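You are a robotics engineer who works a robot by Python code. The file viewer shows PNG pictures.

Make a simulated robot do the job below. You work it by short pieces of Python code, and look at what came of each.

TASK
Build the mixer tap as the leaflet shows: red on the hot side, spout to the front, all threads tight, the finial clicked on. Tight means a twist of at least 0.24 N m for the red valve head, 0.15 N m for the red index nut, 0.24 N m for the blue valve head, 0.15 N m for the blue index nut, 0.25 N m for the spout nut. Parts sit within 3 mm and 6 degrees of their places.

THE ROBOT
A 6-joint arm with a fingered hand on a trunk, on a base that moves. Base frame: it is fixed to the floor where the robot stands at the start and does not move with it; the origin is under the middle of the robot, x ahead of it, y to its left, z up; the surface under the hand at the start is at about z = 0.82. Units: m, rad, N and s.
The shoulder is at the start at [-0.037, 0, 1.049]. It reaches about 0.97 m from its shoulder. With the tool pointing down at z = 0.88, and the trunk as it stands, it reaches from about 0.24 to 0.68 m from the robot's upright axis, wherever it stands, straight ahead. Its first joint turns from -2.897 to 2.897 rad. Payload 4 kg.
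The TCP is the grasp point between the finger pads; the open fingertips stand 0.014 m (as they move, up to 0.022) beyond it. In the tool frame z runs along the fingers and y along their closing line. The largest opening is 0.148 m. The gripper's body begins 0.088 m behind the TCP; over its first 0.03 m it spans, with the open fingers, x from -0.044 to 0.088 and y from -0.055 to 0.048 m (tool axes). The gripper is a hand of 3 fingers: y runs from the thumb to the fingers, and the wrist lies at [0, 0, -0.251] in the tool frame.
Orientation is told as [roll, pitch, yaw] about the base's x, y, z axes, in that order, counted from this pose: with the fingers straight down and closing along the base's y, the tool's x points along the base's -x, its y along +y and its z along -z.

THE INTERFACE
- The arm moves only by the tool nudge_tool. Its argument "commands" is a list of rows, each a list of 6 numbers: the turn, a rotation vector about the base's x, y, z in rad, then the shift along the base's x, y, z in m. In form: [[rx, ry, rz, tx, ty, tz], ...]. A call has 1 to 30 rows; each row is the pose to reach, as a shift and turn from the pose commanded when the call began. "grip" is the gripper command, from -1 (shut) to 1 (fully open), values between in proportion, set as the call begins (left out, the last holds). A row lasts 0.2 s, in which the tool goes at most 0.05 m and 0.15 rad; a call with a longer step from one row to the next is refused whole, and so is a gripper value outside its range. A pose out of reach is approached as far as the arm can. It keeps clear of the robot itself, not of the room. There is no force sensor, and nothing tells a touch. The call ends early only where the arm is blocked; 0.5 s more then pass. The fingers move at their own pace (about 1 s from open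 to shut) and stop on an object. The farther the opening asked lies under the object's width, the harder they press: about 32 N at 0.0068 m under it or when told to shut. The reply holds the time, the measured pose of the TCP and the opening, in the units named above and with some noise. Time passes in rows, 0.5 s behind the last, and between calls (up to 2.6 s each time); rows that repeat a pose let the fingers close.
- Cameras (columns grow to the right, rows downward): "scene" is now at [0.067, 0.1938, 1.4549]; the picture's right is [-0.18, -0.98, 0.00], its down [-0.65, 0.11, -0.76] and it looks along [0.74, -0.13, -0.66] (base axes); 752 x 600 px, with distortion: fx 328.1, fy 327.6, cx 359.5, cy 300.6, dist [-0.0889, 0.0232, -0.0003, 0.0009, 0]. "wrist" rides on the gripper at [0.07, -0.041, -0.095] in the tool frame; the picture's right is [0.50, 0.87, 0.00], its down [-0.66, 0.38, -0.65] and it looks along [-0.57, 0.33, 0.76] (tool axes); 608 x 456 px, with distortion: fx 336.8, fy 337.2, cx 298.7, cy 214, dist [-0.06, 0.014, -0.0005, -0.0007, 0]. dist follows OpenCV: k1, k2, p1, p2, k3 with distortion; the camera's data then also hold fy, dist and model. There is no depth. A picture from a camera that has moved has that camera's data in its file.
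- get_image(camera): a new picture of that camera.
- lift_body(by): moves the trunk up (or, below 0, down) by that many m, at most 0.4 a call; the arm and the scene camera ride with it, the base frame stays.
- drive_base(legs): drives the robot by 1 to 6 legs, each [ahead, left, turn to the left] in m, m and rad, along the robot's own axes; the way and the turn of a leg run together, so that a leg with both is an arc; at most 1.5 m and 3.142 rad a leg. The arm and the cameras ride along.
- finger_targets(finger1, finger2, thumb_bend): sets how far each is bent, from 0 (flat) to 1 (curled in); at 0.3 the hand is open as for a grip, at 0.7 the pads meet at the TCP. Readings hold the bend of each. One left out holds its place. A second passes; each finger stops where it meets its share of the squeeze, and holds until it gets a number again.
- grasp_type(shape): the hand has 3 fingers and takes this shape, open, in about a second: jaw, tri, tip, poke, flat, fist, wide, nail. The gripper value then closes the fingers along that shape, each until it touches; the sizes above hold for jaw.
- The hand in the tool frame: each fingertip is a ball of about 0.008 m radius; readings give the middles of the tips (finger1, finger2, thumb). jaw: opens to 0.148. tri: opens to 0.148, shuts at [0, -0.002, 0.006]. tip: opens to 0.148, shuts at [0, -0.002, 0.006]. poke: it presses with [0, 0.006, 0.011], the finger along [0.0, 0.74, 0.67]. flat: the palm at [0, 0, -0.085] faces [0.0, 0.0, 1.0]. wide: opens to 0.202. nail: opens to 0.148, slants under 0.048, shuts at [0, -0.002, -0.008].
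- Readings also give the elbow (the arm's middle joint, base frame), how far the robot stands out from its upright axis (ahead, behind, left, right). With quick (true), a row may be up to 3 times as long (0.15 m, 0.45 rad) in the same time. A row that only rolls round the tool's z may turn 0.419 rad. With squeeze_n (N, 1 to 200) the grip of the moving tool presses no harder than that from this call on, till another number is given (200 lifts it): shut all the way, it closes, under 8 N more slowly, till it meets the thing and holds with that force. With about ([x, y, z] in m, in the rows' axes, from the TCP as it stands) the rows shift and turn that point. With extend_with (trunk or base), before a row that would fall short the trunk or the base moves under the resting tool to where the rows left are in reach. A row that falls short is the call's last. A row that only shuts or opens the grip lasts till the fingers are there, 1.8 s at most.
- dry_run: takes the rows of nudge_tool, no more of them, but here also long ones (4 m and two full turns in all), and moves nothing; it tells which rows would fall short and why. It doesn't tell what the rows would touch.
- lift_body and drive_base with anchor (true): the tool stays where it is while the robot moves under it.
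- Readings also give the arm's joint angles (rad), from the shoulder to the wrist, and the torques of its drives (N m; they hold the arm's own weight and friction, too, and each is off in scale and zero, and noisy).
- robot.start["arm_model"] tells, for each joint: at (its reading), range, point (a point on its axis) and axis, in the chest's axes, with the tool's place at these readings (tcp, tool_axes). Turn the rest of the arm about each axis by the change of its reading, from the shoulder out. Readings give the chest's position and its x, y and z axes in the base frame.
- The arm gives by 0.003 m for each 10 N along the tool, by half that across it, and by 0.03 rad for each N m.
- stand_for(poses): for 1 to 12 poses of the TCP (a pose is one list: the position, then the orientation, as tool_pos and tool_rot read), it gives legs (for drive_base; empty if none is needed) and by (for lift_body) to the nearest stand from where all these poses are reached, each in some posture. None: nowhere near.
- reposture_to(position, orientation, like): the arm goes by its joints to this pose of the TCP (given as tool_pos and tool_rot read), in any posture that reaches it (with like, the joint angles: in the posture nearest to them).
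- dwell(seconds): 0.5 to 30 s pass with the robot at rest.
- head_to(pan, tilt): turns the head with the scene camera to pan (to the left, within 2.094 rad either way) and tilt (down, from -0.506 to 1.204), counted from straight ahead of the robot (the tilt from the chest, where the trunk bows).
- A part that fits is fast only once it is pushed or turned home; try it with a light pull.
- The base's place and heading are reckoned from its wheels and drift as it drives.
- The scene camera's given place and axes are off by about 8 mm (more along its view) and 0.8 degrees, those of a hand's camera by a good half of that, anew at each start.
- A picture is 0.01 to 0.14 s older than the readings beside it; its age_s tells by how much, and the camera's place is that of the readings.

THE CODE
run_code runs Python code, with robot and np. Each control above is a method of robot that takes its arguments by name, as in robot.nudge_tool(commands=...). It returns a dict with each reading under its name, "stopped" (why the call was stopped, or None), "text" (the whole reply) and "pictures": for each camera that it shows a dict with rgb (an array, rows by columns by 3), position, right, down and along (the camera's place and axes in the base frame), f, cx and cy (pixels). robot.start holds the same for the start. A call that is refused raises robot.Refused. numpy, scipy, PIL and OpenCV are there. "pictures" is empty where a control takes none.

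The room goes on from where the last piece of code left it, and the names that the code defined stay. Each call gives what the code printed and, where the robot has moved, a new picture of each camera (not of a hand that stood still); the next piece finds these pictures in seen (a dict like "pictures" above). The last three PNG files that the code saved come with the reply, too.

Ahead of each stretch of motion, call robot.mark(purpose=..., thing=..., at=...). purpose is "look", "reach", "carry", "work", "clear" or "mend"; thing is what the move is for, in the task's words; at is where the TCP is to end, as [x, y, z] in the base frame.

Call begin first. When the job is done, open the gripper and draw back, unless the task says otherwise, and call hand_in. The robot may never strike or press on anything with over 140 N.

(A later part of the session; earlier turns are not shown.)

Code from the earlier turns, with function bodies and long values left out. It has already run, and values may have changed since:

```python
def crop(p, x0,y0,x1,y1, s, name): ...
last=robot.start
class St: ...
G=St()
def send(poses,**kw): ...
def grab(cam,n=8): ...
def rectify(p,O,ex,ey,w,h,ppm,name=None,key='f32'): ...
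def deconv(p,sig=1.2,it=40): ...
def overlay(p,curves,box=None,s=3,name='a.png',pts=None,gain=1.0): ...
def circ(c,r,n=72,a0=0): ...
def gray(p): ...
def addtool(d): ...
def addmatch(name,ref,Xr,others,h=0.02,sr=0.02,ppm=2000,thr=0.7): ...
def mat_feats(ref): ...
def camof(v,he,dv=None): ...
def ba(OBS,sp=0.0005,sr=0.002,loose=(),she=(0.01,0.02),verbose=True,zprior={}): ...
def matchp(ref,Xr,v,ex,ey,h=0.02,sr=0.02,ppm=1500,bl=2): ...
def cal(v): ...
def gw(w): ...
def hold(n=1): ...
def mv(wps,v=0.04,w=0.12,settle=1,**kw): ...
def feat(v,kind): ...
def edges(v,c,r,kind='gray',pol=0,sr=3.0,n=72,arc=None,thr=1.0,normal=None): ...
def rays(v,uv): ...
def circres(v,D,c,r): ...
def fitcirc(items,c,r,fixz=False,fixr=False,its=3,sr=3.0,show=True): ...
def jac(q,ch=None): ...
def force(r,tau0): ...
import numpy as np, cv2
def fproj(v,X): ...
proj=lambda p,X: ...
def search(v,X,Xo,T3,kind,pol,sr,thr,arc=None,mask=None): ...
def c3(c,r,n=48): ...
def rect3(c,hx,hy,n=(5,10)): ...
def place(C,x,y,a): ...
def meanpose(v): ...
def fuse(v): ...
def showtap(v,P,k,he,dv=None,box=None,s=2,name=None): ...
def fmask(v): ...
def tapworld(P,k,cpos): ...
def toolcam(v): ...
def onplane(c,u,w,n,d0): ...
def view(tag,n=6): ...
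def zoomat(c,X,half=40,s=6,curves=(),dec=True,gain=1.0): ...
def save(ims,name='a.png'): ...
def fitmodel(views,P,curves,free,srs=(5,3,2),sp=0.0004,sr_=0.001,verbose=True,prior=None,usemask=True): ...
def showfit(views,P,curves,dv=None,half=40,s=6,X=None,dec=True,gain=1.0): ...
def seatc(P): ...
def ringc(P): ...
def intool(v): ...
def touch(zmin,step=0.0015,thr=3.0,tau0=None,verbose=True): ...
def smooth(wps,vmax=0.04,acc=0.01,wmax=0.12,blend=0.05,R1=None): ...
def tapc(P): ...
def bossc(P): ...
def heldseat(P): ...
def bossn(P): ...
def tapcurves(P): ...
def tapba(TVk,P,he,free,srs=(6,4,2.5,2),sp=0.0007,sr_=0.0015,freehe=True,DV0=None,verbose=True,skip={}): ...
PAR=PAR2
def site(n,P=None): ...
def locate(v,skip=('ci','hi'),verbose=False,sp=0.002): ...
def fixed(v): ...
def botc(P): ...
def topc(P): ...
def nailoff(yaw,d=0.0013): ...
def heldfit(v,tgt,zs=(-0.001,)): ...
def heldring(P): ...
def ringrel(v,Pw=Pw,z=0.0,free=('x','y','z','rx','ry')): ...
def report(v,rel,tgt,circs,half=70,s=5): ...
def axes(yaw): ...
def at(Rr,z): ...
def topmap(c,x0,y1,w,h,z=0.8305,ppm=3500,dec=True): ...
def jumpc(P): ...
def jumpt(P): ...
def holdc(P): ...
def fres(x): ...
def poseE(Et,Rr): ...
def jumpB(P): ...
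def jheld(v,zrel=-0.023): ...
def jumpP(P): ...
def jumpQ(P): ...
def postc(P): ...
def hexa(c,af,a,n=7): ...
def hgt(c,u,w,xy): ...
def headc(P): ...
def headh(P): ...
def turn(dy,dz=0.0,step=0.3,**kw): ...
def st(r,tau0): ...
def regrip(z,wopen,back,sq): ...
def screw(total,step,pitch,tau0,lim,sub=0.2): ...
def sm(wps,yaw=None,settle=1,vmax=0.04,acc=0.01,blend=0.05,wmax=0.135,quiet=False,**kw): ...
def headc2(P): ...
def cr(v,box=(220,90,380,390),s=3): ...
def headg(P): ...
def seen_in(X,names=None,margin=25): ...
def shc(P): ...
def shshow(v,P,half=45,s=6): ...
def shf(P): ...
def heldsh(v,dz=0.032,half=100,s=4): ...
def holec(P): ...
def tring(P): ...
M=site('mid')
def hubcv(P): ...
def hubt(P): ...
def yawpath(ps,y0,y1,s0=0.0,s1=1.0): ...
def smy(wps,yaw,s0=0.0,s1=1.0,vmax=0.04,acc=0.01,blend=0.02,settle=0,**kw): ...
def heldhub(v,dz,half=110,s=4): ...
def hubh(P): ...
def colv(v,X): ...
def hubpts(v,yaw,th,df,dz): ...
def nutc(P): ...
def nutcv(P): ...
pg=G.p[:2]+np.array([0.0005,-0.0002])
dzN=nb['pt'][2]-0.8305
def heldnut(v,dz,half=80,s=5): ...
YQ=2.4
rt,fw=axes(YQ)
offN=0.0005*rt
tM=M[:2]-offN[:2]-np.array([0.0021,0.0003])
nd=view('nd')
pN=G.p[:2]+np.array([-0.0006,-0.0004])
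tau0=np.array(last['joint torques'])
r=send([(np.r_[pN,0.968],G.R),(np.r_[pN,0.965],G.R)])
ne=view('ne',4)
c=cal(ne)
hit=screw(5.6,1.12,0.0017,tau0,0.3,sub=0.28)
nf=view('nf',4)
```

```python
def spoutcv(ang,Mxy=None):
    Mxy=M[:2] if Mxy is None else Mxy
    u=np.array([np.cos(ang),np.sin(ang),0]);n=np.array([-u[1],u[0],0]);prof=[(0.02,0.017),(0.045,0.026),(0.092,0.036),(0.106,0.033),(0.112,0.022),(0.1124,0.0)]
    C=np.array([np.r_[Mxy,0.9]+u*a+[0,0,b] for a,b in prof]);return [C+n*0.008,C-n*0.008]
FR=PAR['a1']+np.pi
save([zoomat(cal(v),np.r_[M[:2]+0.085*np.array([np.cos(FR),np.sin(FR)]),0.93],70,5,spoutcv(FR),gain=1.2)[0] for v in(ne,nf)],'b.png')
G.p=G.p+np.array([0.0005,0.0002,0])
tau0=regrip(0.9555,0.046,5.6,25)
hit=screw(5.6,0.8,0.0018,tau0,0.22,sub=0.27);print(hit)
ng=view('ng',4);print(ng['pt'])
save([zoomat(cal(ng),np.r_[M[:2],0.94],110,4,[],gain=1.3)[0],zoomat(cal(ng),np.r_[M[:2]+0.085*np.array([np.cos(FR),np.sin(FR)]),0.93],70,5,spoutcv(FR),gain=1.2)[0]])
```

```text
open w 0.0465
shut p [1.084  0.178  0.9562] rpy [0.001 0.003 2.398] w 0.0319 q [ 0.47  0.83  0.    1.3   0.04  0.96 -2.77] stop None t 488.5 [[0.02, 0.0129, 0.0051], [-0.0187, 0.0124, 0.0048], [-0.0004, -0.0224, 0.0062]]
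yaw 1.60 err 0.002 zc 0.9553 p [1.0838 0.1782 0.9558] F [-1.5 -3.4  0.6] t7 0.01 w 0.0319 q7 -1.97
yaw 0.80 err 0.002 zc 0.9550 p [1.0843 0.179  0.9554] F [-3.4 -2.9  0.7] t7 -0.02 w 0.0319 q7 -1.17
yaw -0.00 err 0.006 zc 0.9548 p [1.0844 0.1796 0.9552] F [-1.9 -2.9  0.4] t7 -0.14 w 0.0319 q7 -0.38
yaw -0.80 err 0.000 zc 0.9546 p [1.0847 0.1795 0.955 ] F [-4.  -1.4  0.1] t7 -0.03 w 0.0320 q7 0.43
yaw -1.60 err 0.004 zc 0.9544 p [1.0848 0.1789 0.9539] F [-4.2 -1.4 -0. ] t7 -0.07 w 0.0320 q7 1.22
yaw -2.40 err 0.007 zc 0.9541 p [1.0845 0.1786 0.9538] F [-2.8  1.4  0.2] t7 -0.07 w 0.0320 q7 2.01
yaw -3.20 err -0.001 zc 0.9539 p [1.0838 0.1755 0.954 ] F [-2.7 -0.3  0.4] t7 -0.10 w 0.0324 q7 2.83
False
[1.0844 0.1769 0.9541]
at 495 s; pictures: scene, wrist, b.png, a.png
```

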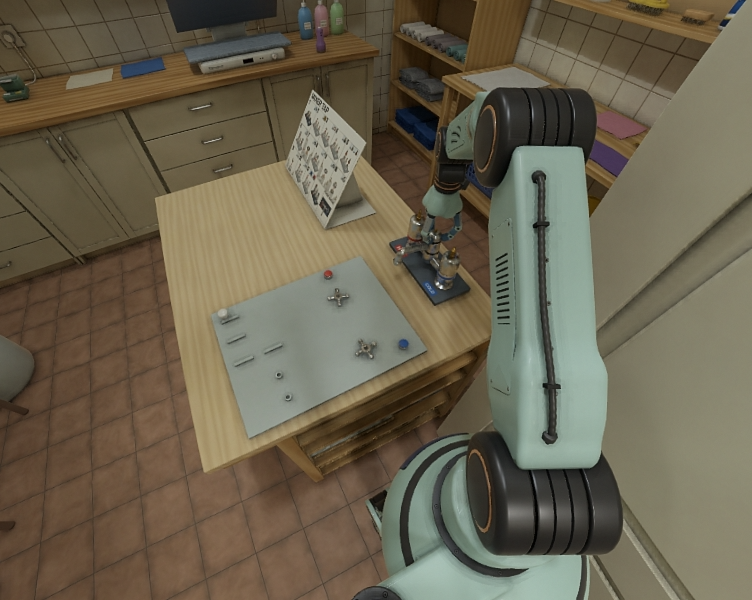

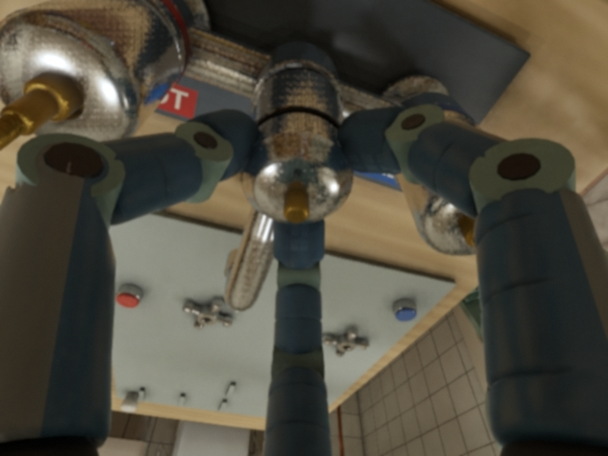

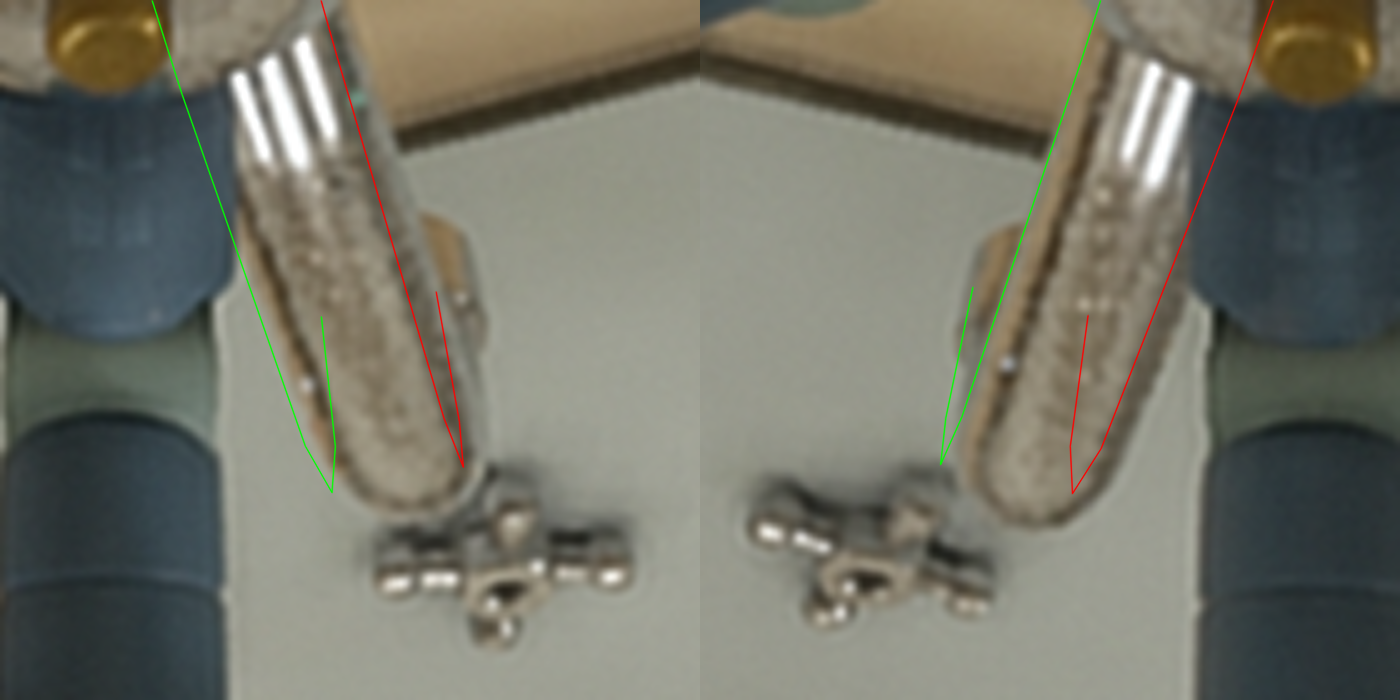

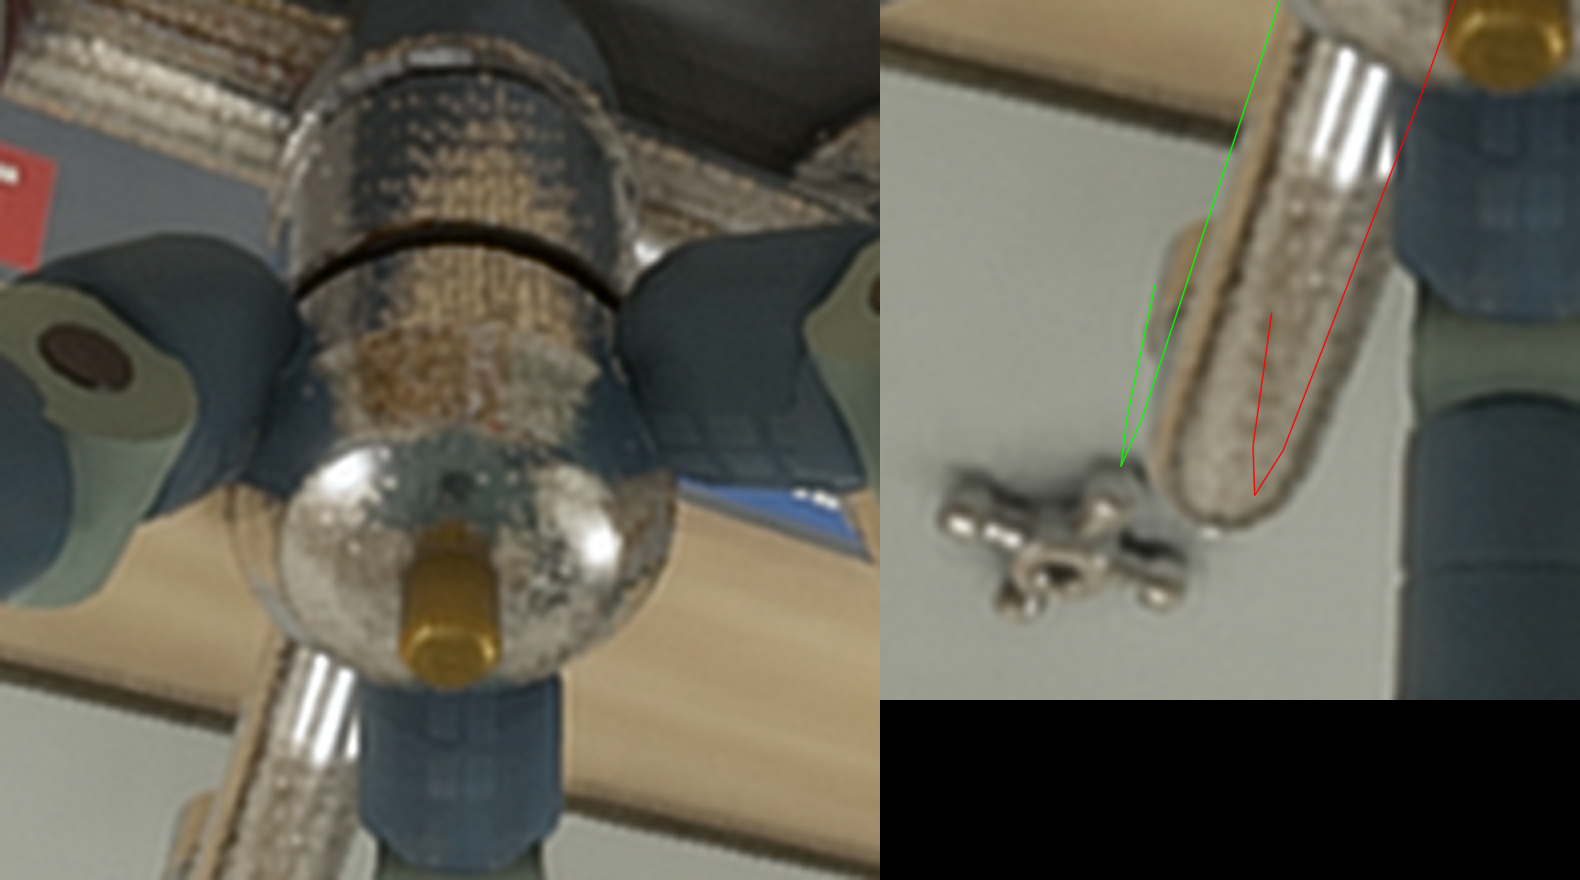

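```python
G.p=G.p+np.array([0.0007,0.0004,0])
tau0=regrip(0.9535,0.046,5.6,32);print(tau0[6]);tau0[6]=-0.04
hit=screw(5.6,0.56,0.0018,tau0,0.2,sub=0.2);print(hit)
nh=view('nh',4);print(nh['pt'])
save([zoomat(cal(nh),np.r_[M[:2],0.94],110,4,[],gain=1.3)[0],zoomat(cal(nh),np.r_[M[:2]+0.085*np.array([np.cos(FR),np.sin(FR)]),0.93],70,5,spoutcv(FR),gain=1.2)[0]])
```

```text
open w 0.0455
shut p [1.0833 0.1775 0.9532] rpy [ 0.001 -0.001  2.398] w 0.0309 q [ 0.47  0.83  0.    1.31  0.04  0.95 -2.78] stop None t 501.6 [[0.0196, 0.0113, 0.0056], [-0.0183, 0.0107, 0.0055], [0.0003, -0.0222, 0.0055]]
-0.01
yaw 1.84 err 0.004 zc 0.9533 p [1.0836 0.1785 0.9526] F [ 1.9 -1.4  5.7] t7 0.05 w 0.0311 q7 -2.22
yaw 1.28 err 0.001 zc 0.9532 p [1.0837 0.179  0.9525] F [-0.8 -2.3  8.9] t7 0.02 w 0.0311 q7 -1.65
yaw 0.72 err 0.001 zc 0.9530 p [1.0836 0.1795 0.9529] F [ 1.  -2.9  8.6] t7 0.00 w 0.0309 q7 -1.09
yaw 0.16 err -0.001 zc 0.9529 p [1.0838 0.1791 0.9536] F [-1.3 -2.1  7.8] t7 -0.01 w 0.0309 q7 -0.53
yaw -0.40 err -0.003 zc 0.9527 p [1.0852 0.1789 0.9529] F [-4.  -1.   6.5] t7 0.05 w 0.0312 q7 0.03
yaw -0.96 err 0.000 zc 0.9525 p [1.0863 0.1789 0.9514] F [-3.7 -0.6  6.4] t7 0.00 w 0.0312 q7 0.58
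yaw -1.52 err -0.001 zc 0.9524 p [1.0857 0.1776 0.9523] F [-5.3  0.7  5.5] t7 0.12 w 0.0312 q7 1.14
yaw -2.08 err 0.000 zc 0.9522 p [1.0852 0.1778 0.9517] F [-2.3  1.7  5.5] t7 0.02 w 0.0312 q7 1.70
yaw -2.64 err -0.003 zc 0.9521 p [1.0836 0.1763 0.9519] F [-2.6  2.2  4.9] t7 0.03 w 0.0312 q7 2.26
yaw -3.20 err 0.001 zc 0.9519 p [1.0839 0.1771 0.9513] F [-1.3  3.9  5.7] t7 -0.02 w 0.0312 q7 2.82
False
[1.0848 0.1766 0.9516]
at 512 s; pictures: scene, wrist, a.png
```

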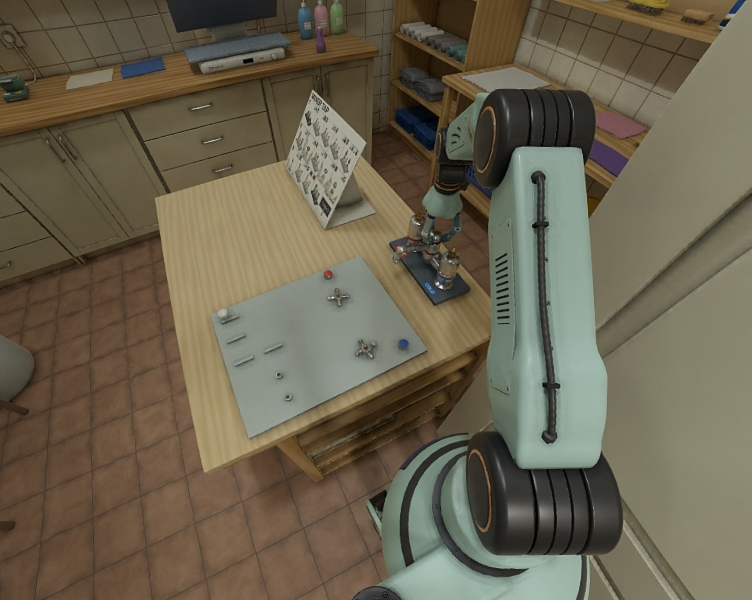

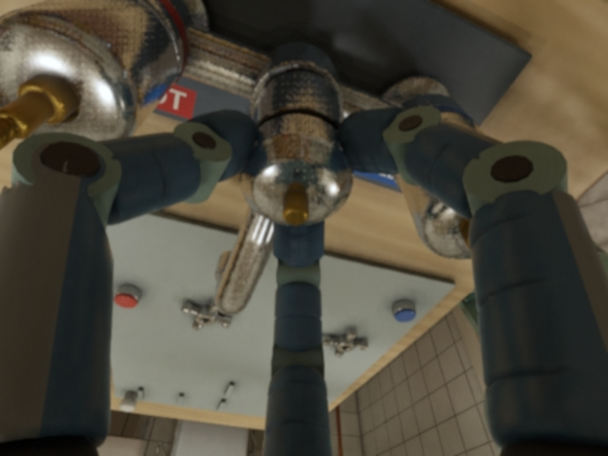

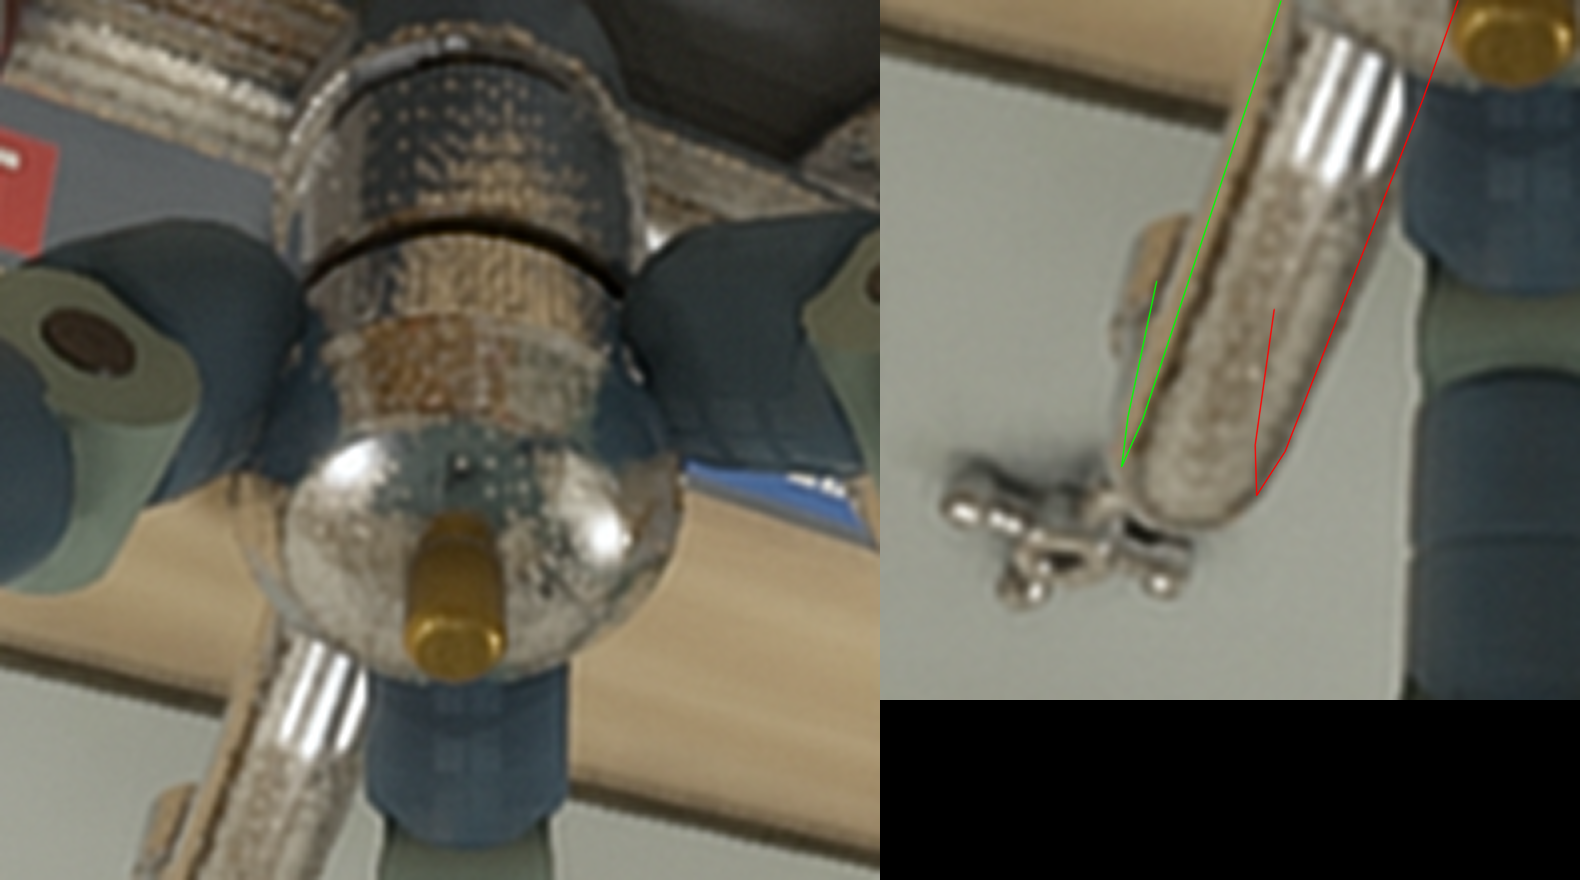

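```python
sref=grab('scene',8)
tipX=lambda a:np.r_[M[:2]+0.108*np.array([np.cos(a),np.sin(a)]),0.92]
u0=proj(sref,tipX(FR))[0];du=(proj(sref,tipX(FR+0.01))[0]-u0)/np.degrees(0.01);print(u0,du)
def spoutang(n=4):
    s=grab('scene',n);A=gray(sref);B=gray(s);x,y=int(round(u0[0])),int(round(u0[1]))
    T=A[y-9:y+10,x-8:x+8];S=B[y-29:y+30,x-28:x+28];R_=cv2.matchTemplate(S.astype(np.float32),T.astype(np.float32),cv2.TM_CCOEFF_NORMED)
    R2_=cv2.resize(R_,None,fx=8,fy=8,interpolation=cv2.INTER_CUBIC);j=np.unravel_index(R2_.argmax(),R2_.shape);d=(np.array([j[1],j[0]])+0.5)/8-0.5-20
    return float(d@du/(du@du)),float(R_.max())
print(spoutang())
G.p=G.p+np.array([0.0004,0.0,0])
tau0=regrip(0.951,0.046,5.6,36);print(tau0[6],spoutang());tau0[6]=-0.04
for k in range(16):
    r=turn(-0.35,-0.0018*0.35/(2*np.pi),step=0.18);st(r,tau0);a_,q_=spoutang(3);print('    spout %.1f (%.2f)'%(a_,q_))
    if r['joint torques'][6]-tau0[6]>0.36 or abs(a_)>4: break
ni=view('ni',4);print(ni['pt'])
crop(grab('scene',6),370,190,490,310,7,'a.png')
```

```text
[394.0057 253.5162] [0.3505 0.4644]
(-0.1504607905641088, 0.9998833537101746)
open w 0.0476
shut p [1.0841 0.1776 0.9508] rpy [0.006 0.001 2.404] w 0.0325 q [ 0.47  0.84  0.    1.3   0.04  0.95 -2.78] stop None t 518.7 [[0.0201, 0.0118, 0.0051], [-0.0193, 0.0108, 0.0048], [0.0002, -0.0227, 0.0051]]
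-0.01 (-0.1504607905641088, 0.9866510033607483)
yaw 2.05 err 0.002 zc 0.9509 p [1.0839 0.1779 0.9507] F [-2.1  0.6  2.7] t7 0.06 w 0.0325 q7 -2.43
    spout -0.2 (0.96)
yaw 1.70 err 0.005 zc 0.9508 p [1.0842 0.1779 0.9505] F [-0.6 -0.1  6.1] t7 0.03 w 0.0326 q7 -2.08
    spout -0.3 (0.91)
yaw 1.35 err 0.003 zc 0.9507 p [1.0843 0.178  0.9505] F [0.1 1.8 5.2] t7 0.00 w 0.0329 q7 -1.73
    spout -0.8 (0.90)
yaw 1.00 err 0.002 zc 0.9506 p [1.0842 0.178  0.9506] F [0.1 0.8 6.2] t7 0.01 w 0.0329 q7 -1.38
    spout -0.8 (0.91)
yaw 0.65 err 0.001 zc 0.9505 p [1.0841 0.178  0.9504] F [-0.4  1.9  5.4] t7 0.01 w 0.0327 q7 -1.03
    spout -1.1 (0.88)
yaw 0.30 err -0.002 zc 0.9504 p [1.0838 0.1782 0.9514] F [-1.4  1.4  5.9] t7 0.04 w 0.0327 q7 -0.67
    spout -1.4 (0.86)
yaw -0.05 err 0.004 zc 0.9503 p [1.0838 0.1782 0.9514] F [-0.4  1.7  5.7] t7 0.14 w 0.0325 q7 -0.33
    spout -2.4 (0.88)
yaw -0.40 err 0.010 zc 0.9502 p [1.0836 0.1781 0.9514] F [-0.8 -0.   6.2] t7 0.20 w 0.0323 q7 0.02
    spout -2.7 (0.82)
yaw -0.75 err 0.015 zc 0.9501 p [1.0852 0.1783 0.95  ] F [-3.3 -0.5  6.3] t7 0.49 w 0.0319 q7 0.37
    spout -2.5 (0.84)
[1.0844 0.1788 0.9499]
at 527 s; pictures: scene, wrist, a.png
```

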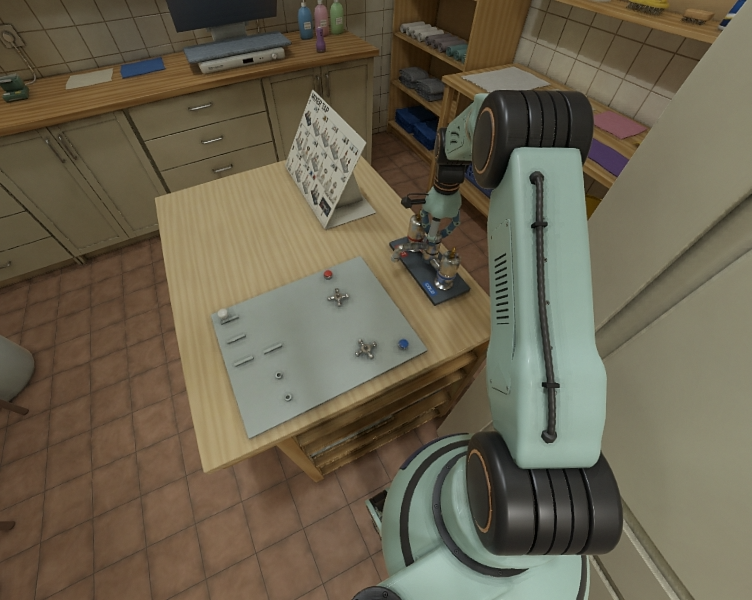

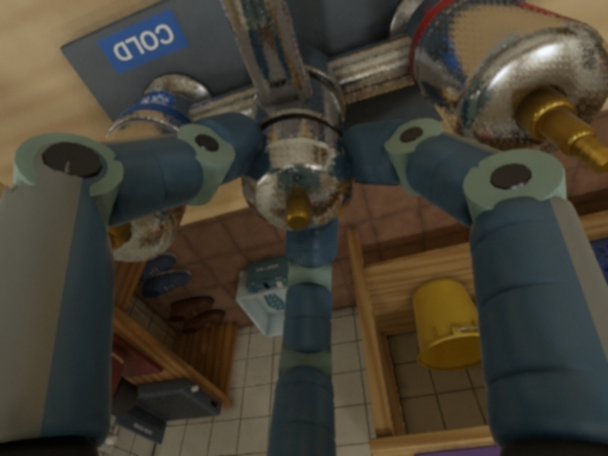

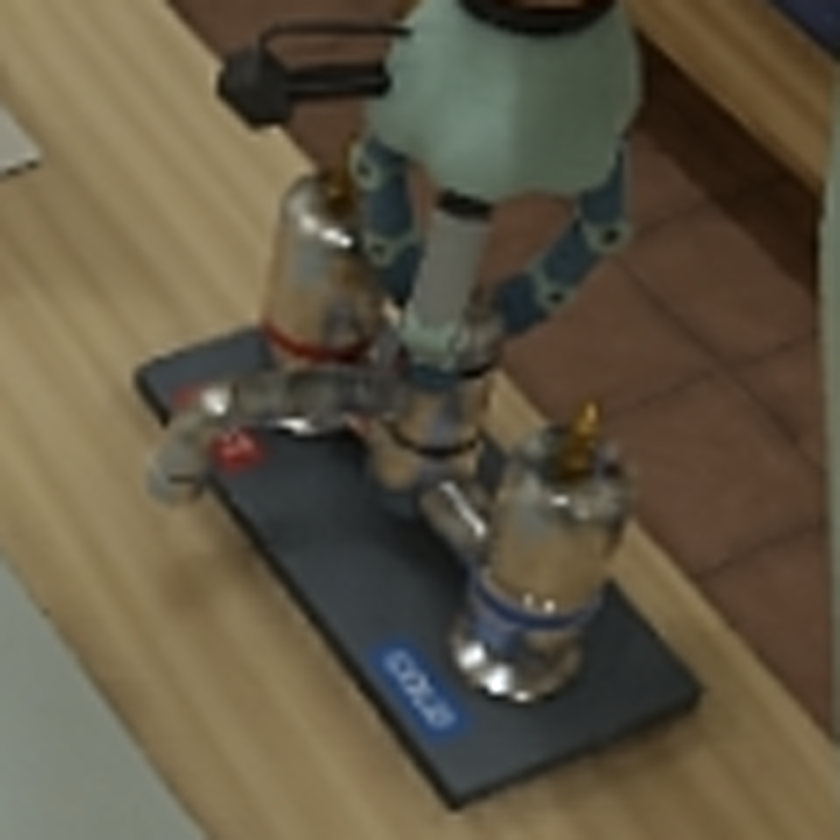

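```python
MC=G.p[:2].copy();print(MC)
robot.mark(purpose='clear',thing='spout nut',at=[float(MC[0]),float(MC[1]),0.995])
r=turn(0.05,0,grip=gw(0.05));r=send(hold(1));print(r['width'])
r=smy([[MC[0],MC[1],0.998],[MC[0]-0.055,MC[1]-0.005,1.0]],-0.41,s0=0.2,vmax=0.02,acc=0.008,blend=0.012,settle=0)
nj=view('nj',6);print(nj['pt'],locate(nj));w=fixed(nj)
save([overlay(deconv(cal(w),1.1,20),spoutcv(FR)+[circ(np.r_[M[:2],0.9655],0.0036)],(150,0,450,260),4,None,gain=1.2)])
```

```text
[1.0832 0.1789]
0.0489
8 0.02 p [1.028  0.1724 0.9997] rpy [ 0.003  0.    -0.408] w 0.0489 q [0.39 0.7  0.   1.4  0.03 0.98 0.12] stop None t 531.0
[1.0281 0.1732 0.9988] [1.0282 0.1726 0.9996]
at 531 s; pictures: scene, wrist, a.png
```

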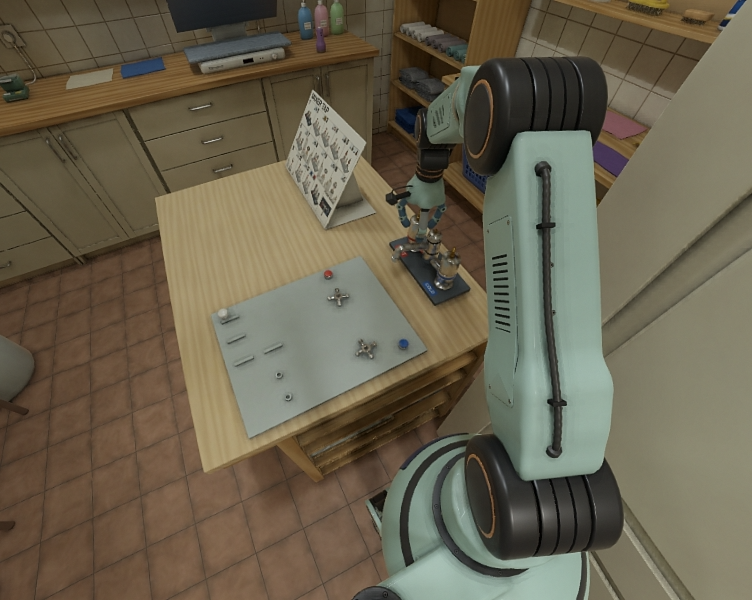

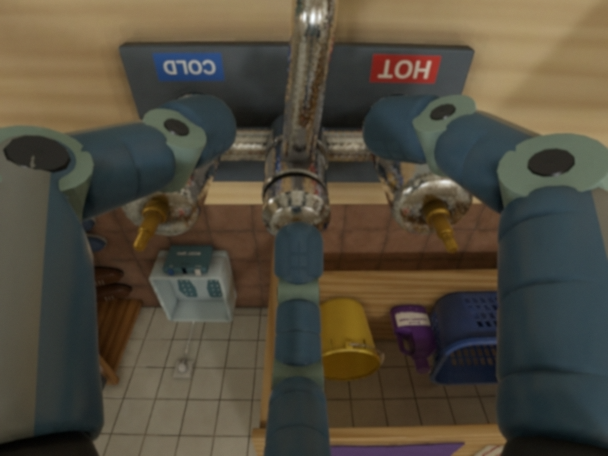

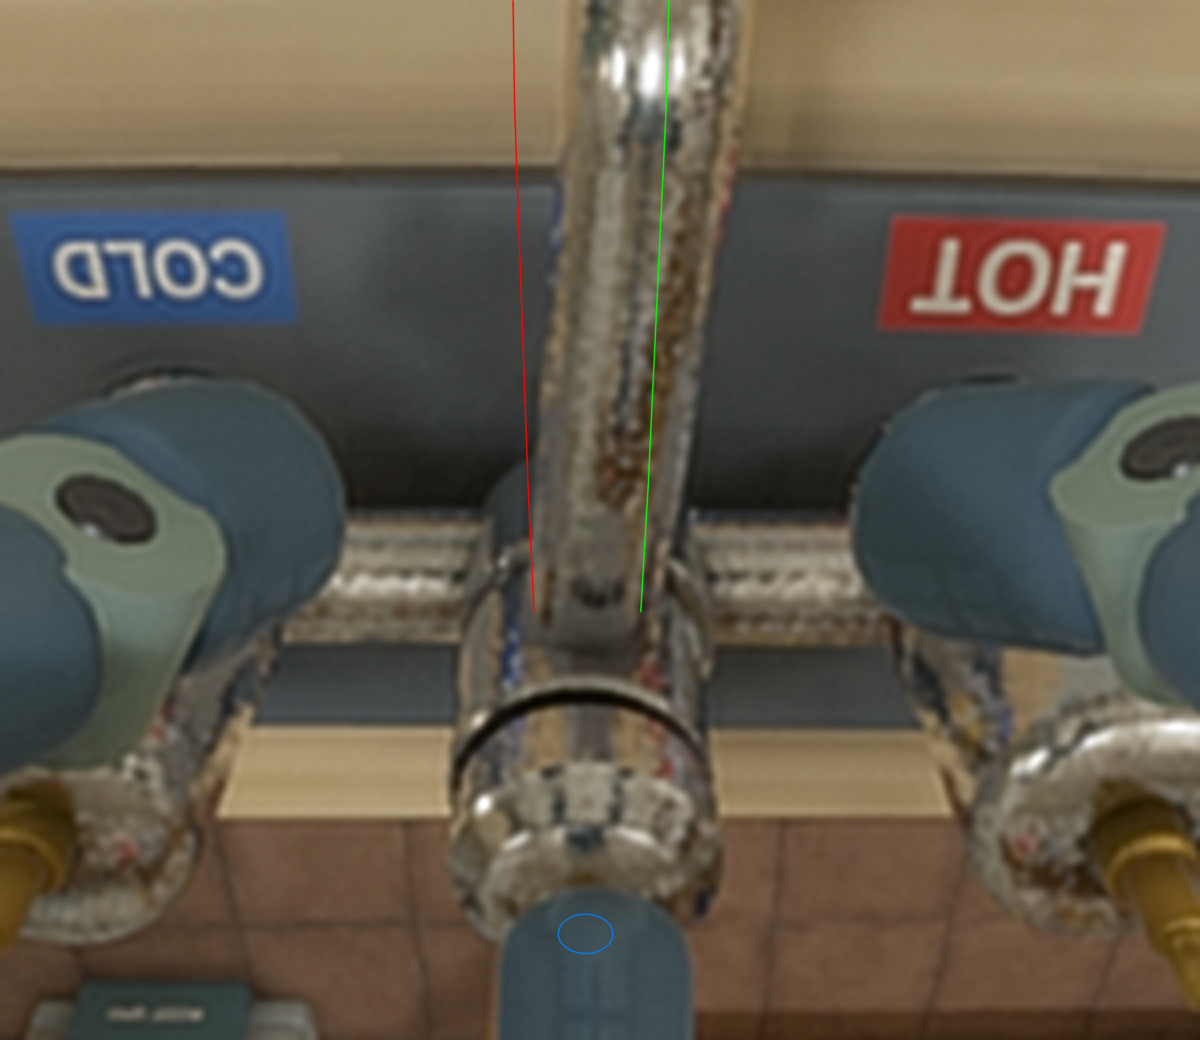

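```python
uF=np.array([np.cos(FR),np.sin(FR),0]);ey=np.array([-np.sin(PAR['a1']),np.cos(PAR['a1']),0]);ex=-uF
p_=np.r_[M[:2],0.943]+0.082*uF+0.060*ey-np.array([0.0005,0,0])
robot.mark(purpose='mend',thing='spout',at=[float(a) for a in p_-0.013*ey])
r=sm([p_+[0.004,-0.006,0.04],p_],vmax=0.02,acc=0.008,blend=0.02,settle=0);tau0=np.array(r['joint torques'])
r=send([(p_-ey*d,G.R) for d in(0.003,0.006,0.009)]);print(r['tool_pos'],force(r,tau0),r['fingertips'])
nk=view('nk',4);print(nk['pt'],locate(nk),spoutang())
save([overlay(deconv(cal(fixed(nk)),1.1,20),spoutcv(FR)+spoutcv(FR-0.07),(30,0,330,300),3,None,gain=1.2)])
```

```text
8 p [0.9963 0.229  0.9434] rpy [ 0.     0.003 -0.411] w 0.0489 q [0.32 0.91 0.   1.17 0.03 1.   0.2 ] stop None t 532.9
[0.9959, 0.2205, 0.9443] [ 0.8006 -2.3121  0.313 ] [[0.0278, 0.0153, 0.0056], [-0.0276, 0.0168, 0.006], [0.0006, -0.0317, 0.0062]]
[0.9967 0.2204 0.9434] [0.9966 0.22   0.9438] (0.06630666302229449, 0.6873772144317627)
at 534 s; pictures: scene, wrist, a.png
```

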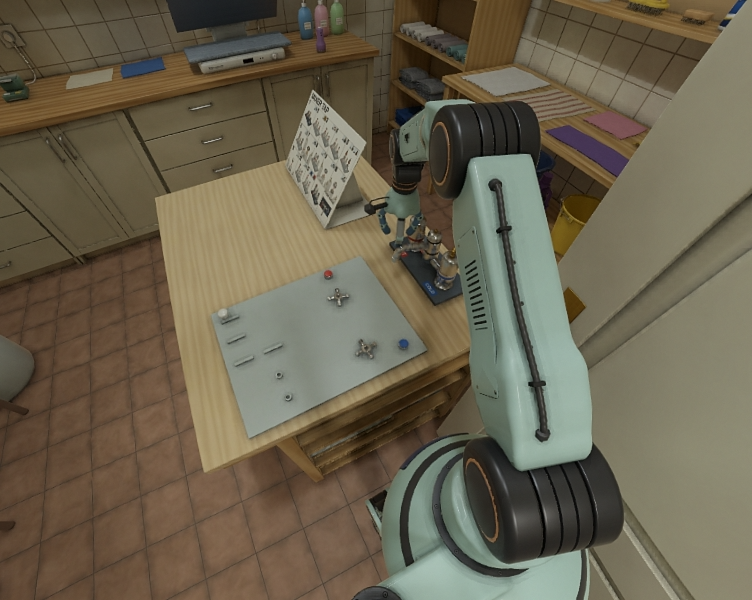

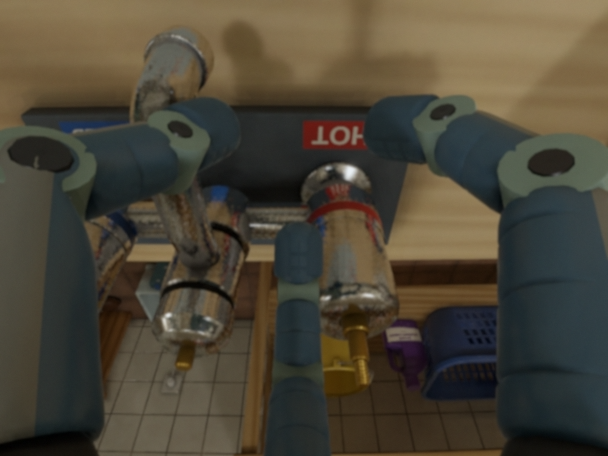

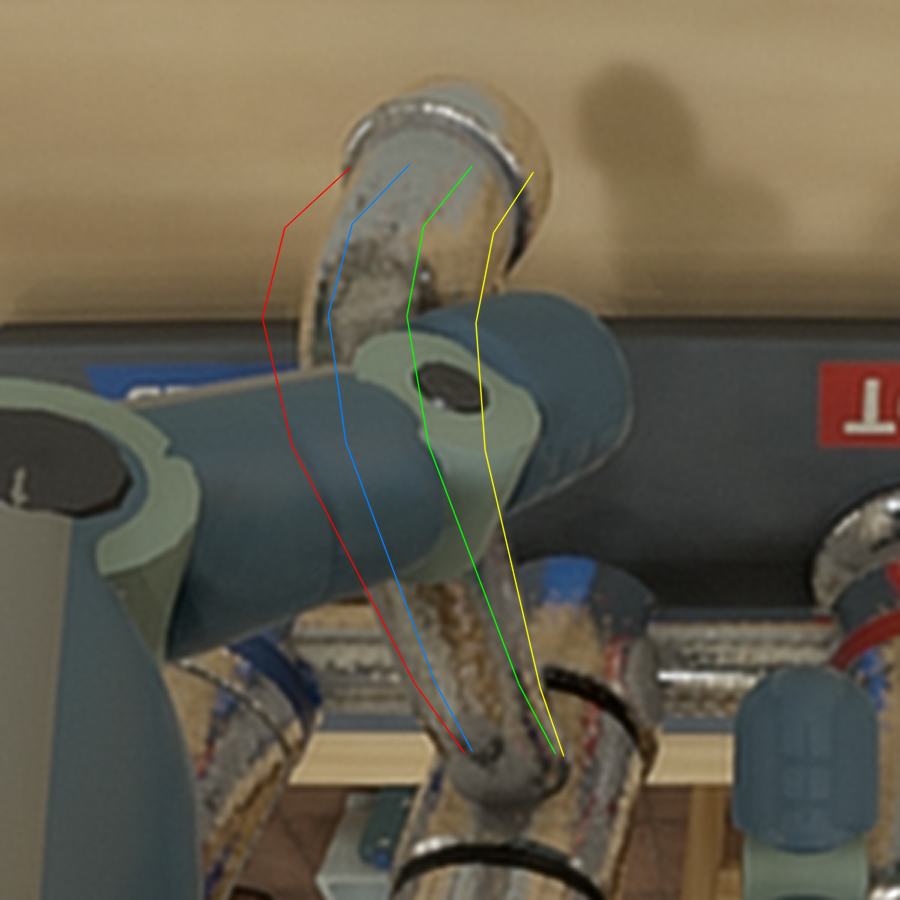

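```python
def outc(P):
    a=P['a']*1000;xy=M[:2]+0.1124*np.array([np.cos(FR+np.radians(a)),np.sin(FR+np.radians(a))])
    return [circ(np.r_[xy,P['z']],P['r']),circ(np.r_[xy,P['z']+P['h']],P['r'])]
def outang(v,ref=None):
    c=cal(fixed(v));return c
# template tracking of the outlet in a plane at the collar's height
def outpatch(v):
    locate(v);c=cal(fixed(v));o=np.r_[M[:2],0.912]+0.135*uF-0.02*ey
    return rectify(c,o,ey,ex,0.05,0.024,4000).astype(np.float32).mean(2)
A0=outpatch(nk);T0=A0[20:90,55:165]
def outshift(v):
    B=outpatch(v);R_=cv2.matchTemplate(B,T0,cv2.TM_CCOEFF_NORMED);j=np.unravel_index(R_.argmax(),R_.shape);return np.degrees(-(j[1]-55)/4000/0.1124),R_.max()
d=0.009
for k in range(5):
    d+=0.002;r=send([(p_-ey*d,G.R)]);F=force(r,tau0);nl=view('nl',3);a_,q_=outshift(nl);print(round(d,4),r['tool_pos'],np.round(F,1),'turned %.1f (%.2f)'%(a_,q_))
    if np.linalg.norm(F)>7 or a_>3.4: break
save([overlay(deconv(cal(fixed(v)),1.1,20),outc(dict(a=0,z=0.9,r=0.0115,h=0.011))+outc(dict(a=-0.004,z=0.9,r=0.0115,h=0.011)),(100,0,280,140),4,None,gain=1.2) for v in(nk,nl)])
```

```text
0.011 [0.9966, 0.2179, 0.9434] [ 0.2 -4.4  0.8] turned 0.6 (0.96)
0.013 [0.9953, 0.2171, 0.9429] [ 0.4 -6.8  0.3] turned 1.7 (0.98)
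0.015 [0.9964, 0.2153, 0.9438] [ 1.9 -8.7  0.4] turned 2.4 (0.96)
at 536 s; pictures: scene, wrist, a.png
```

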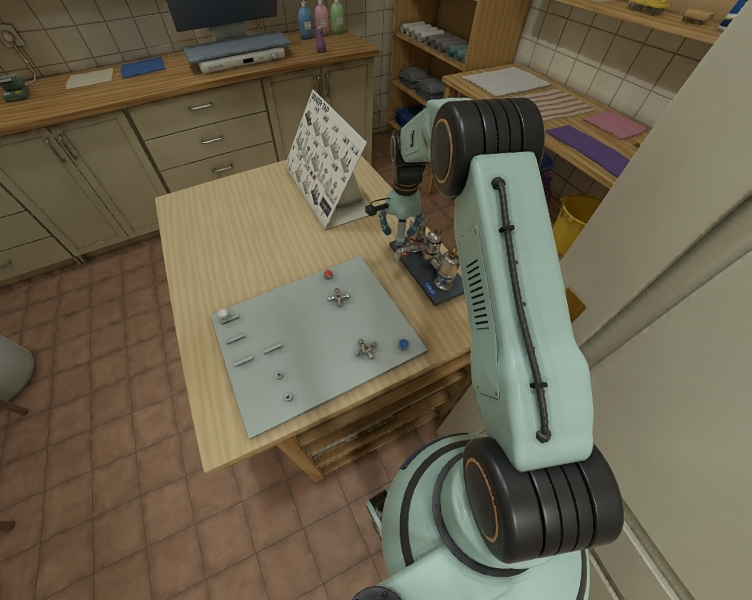

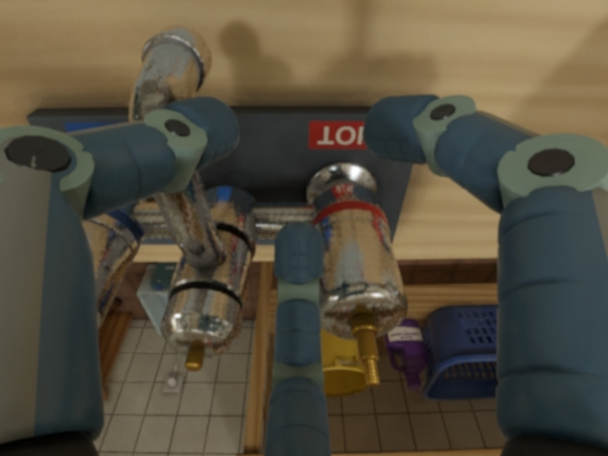

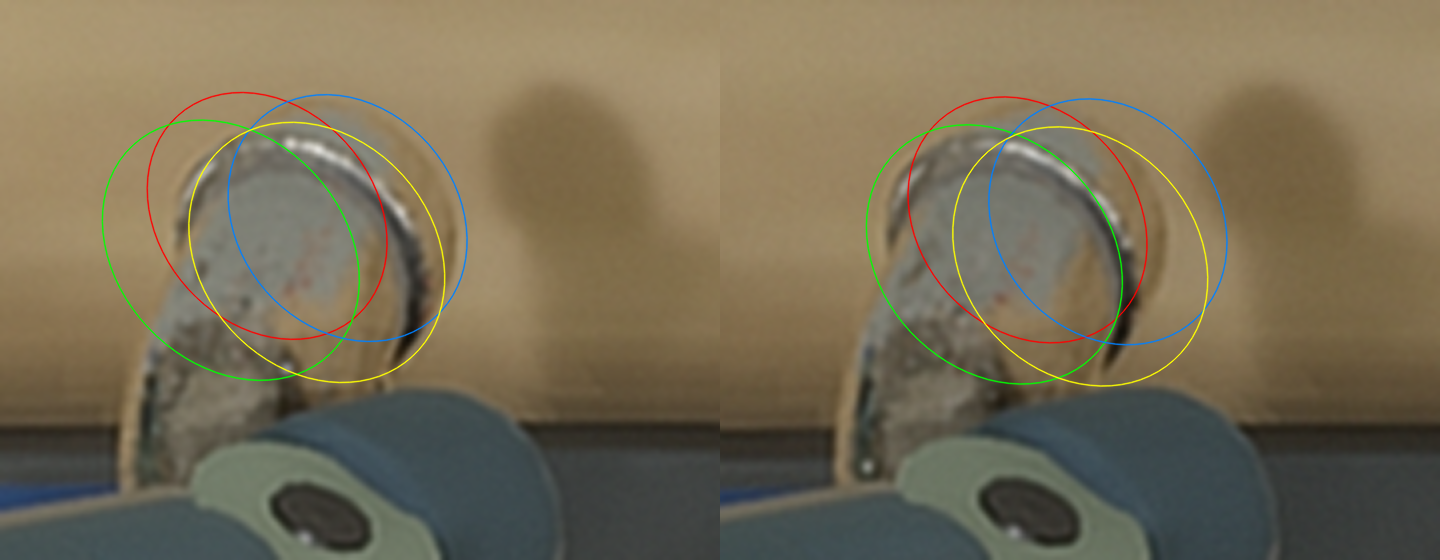

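```python
r=send([(p_-ey*d_,G.R) for d_ in(0.011,0.007,0.003)]);print(r['tool_pos'],force(r,tau0))
nm=view('nm',6);print(outshift(nm),nm['pt'],nm['P'])
save([overlay(deconv(cal(fixed(v)),1.1,20),outc(dict(a=0,z=0.9,r=0.011,h=0.0125))+outc(dict(a=-0.004,z=0.9,r=0.011,h=0.0125)),(90,0,270,140),4,None,gain=1.2) for v in(nk,nm)])
```

```text
[0.9966, 0.2247, 0.9436] [ 0.3836 -1.1038 -0.6301]
(np.float64(1.146935088117751), np.float32(0.9512992)) [0.9967 0.2245 0.943 ] [0.9965 0.2249 0.944 ]
at 537 s; pictures: scene, wrist, a.png
```

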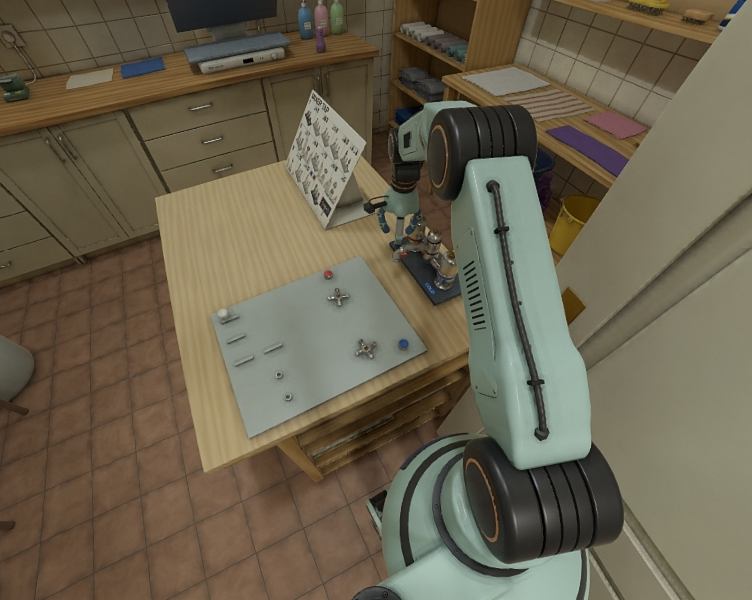

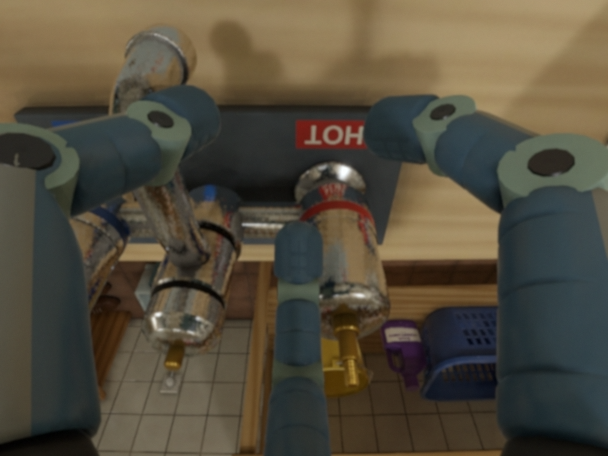

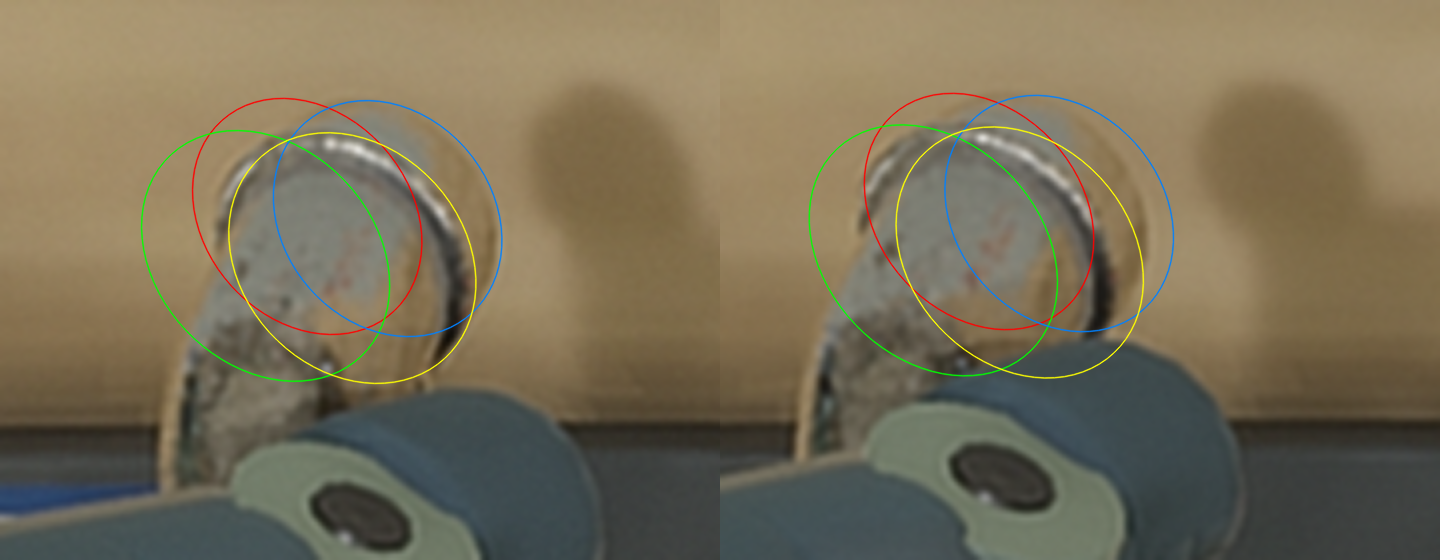

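```python
robot.mark(purpose='work',thing='spout nut',at=[float(MC[0]),float(MC[1]),0.95])
r=sm([G.p+[0,0.004,0.045],[MC[0],MC[1],0.99],[MC[0],MC[1],0.9502]],vmax=0.02,acc=0.008,blend=0.012,settle=1,grip=gw(0.052))
nn=view('nn',4);print(nn['pt'],locate(nn),r['fingertips'])
save([overlay(deconv(cal(fixed(nn)),1.1,20),spoutcv(FR)+spoutcv(FR-0.07)+[circ(np.r_[M[:2],0.9655],0.0036)],(190,0,410,260),4,None,gain=1.2)])
```

```text
13 p [1.0829 0.1776 0.9501] rpy [-0.002  0.004 -0.408] w 0.0517 q [0.47 0.83 0.   1.31 0.04 0.94 0.03] stop None t 539.8
[1.083  0.1776 0.949 ] [1.0834 0.1777 0.95  ] [[0.0287, 0.017, 0.0057], [-0.0295, 0.0167, 0.0058], [0.0001, -0.0344, 0.0058]]
at 540 s; pictures: scene, wrist, a.png
```

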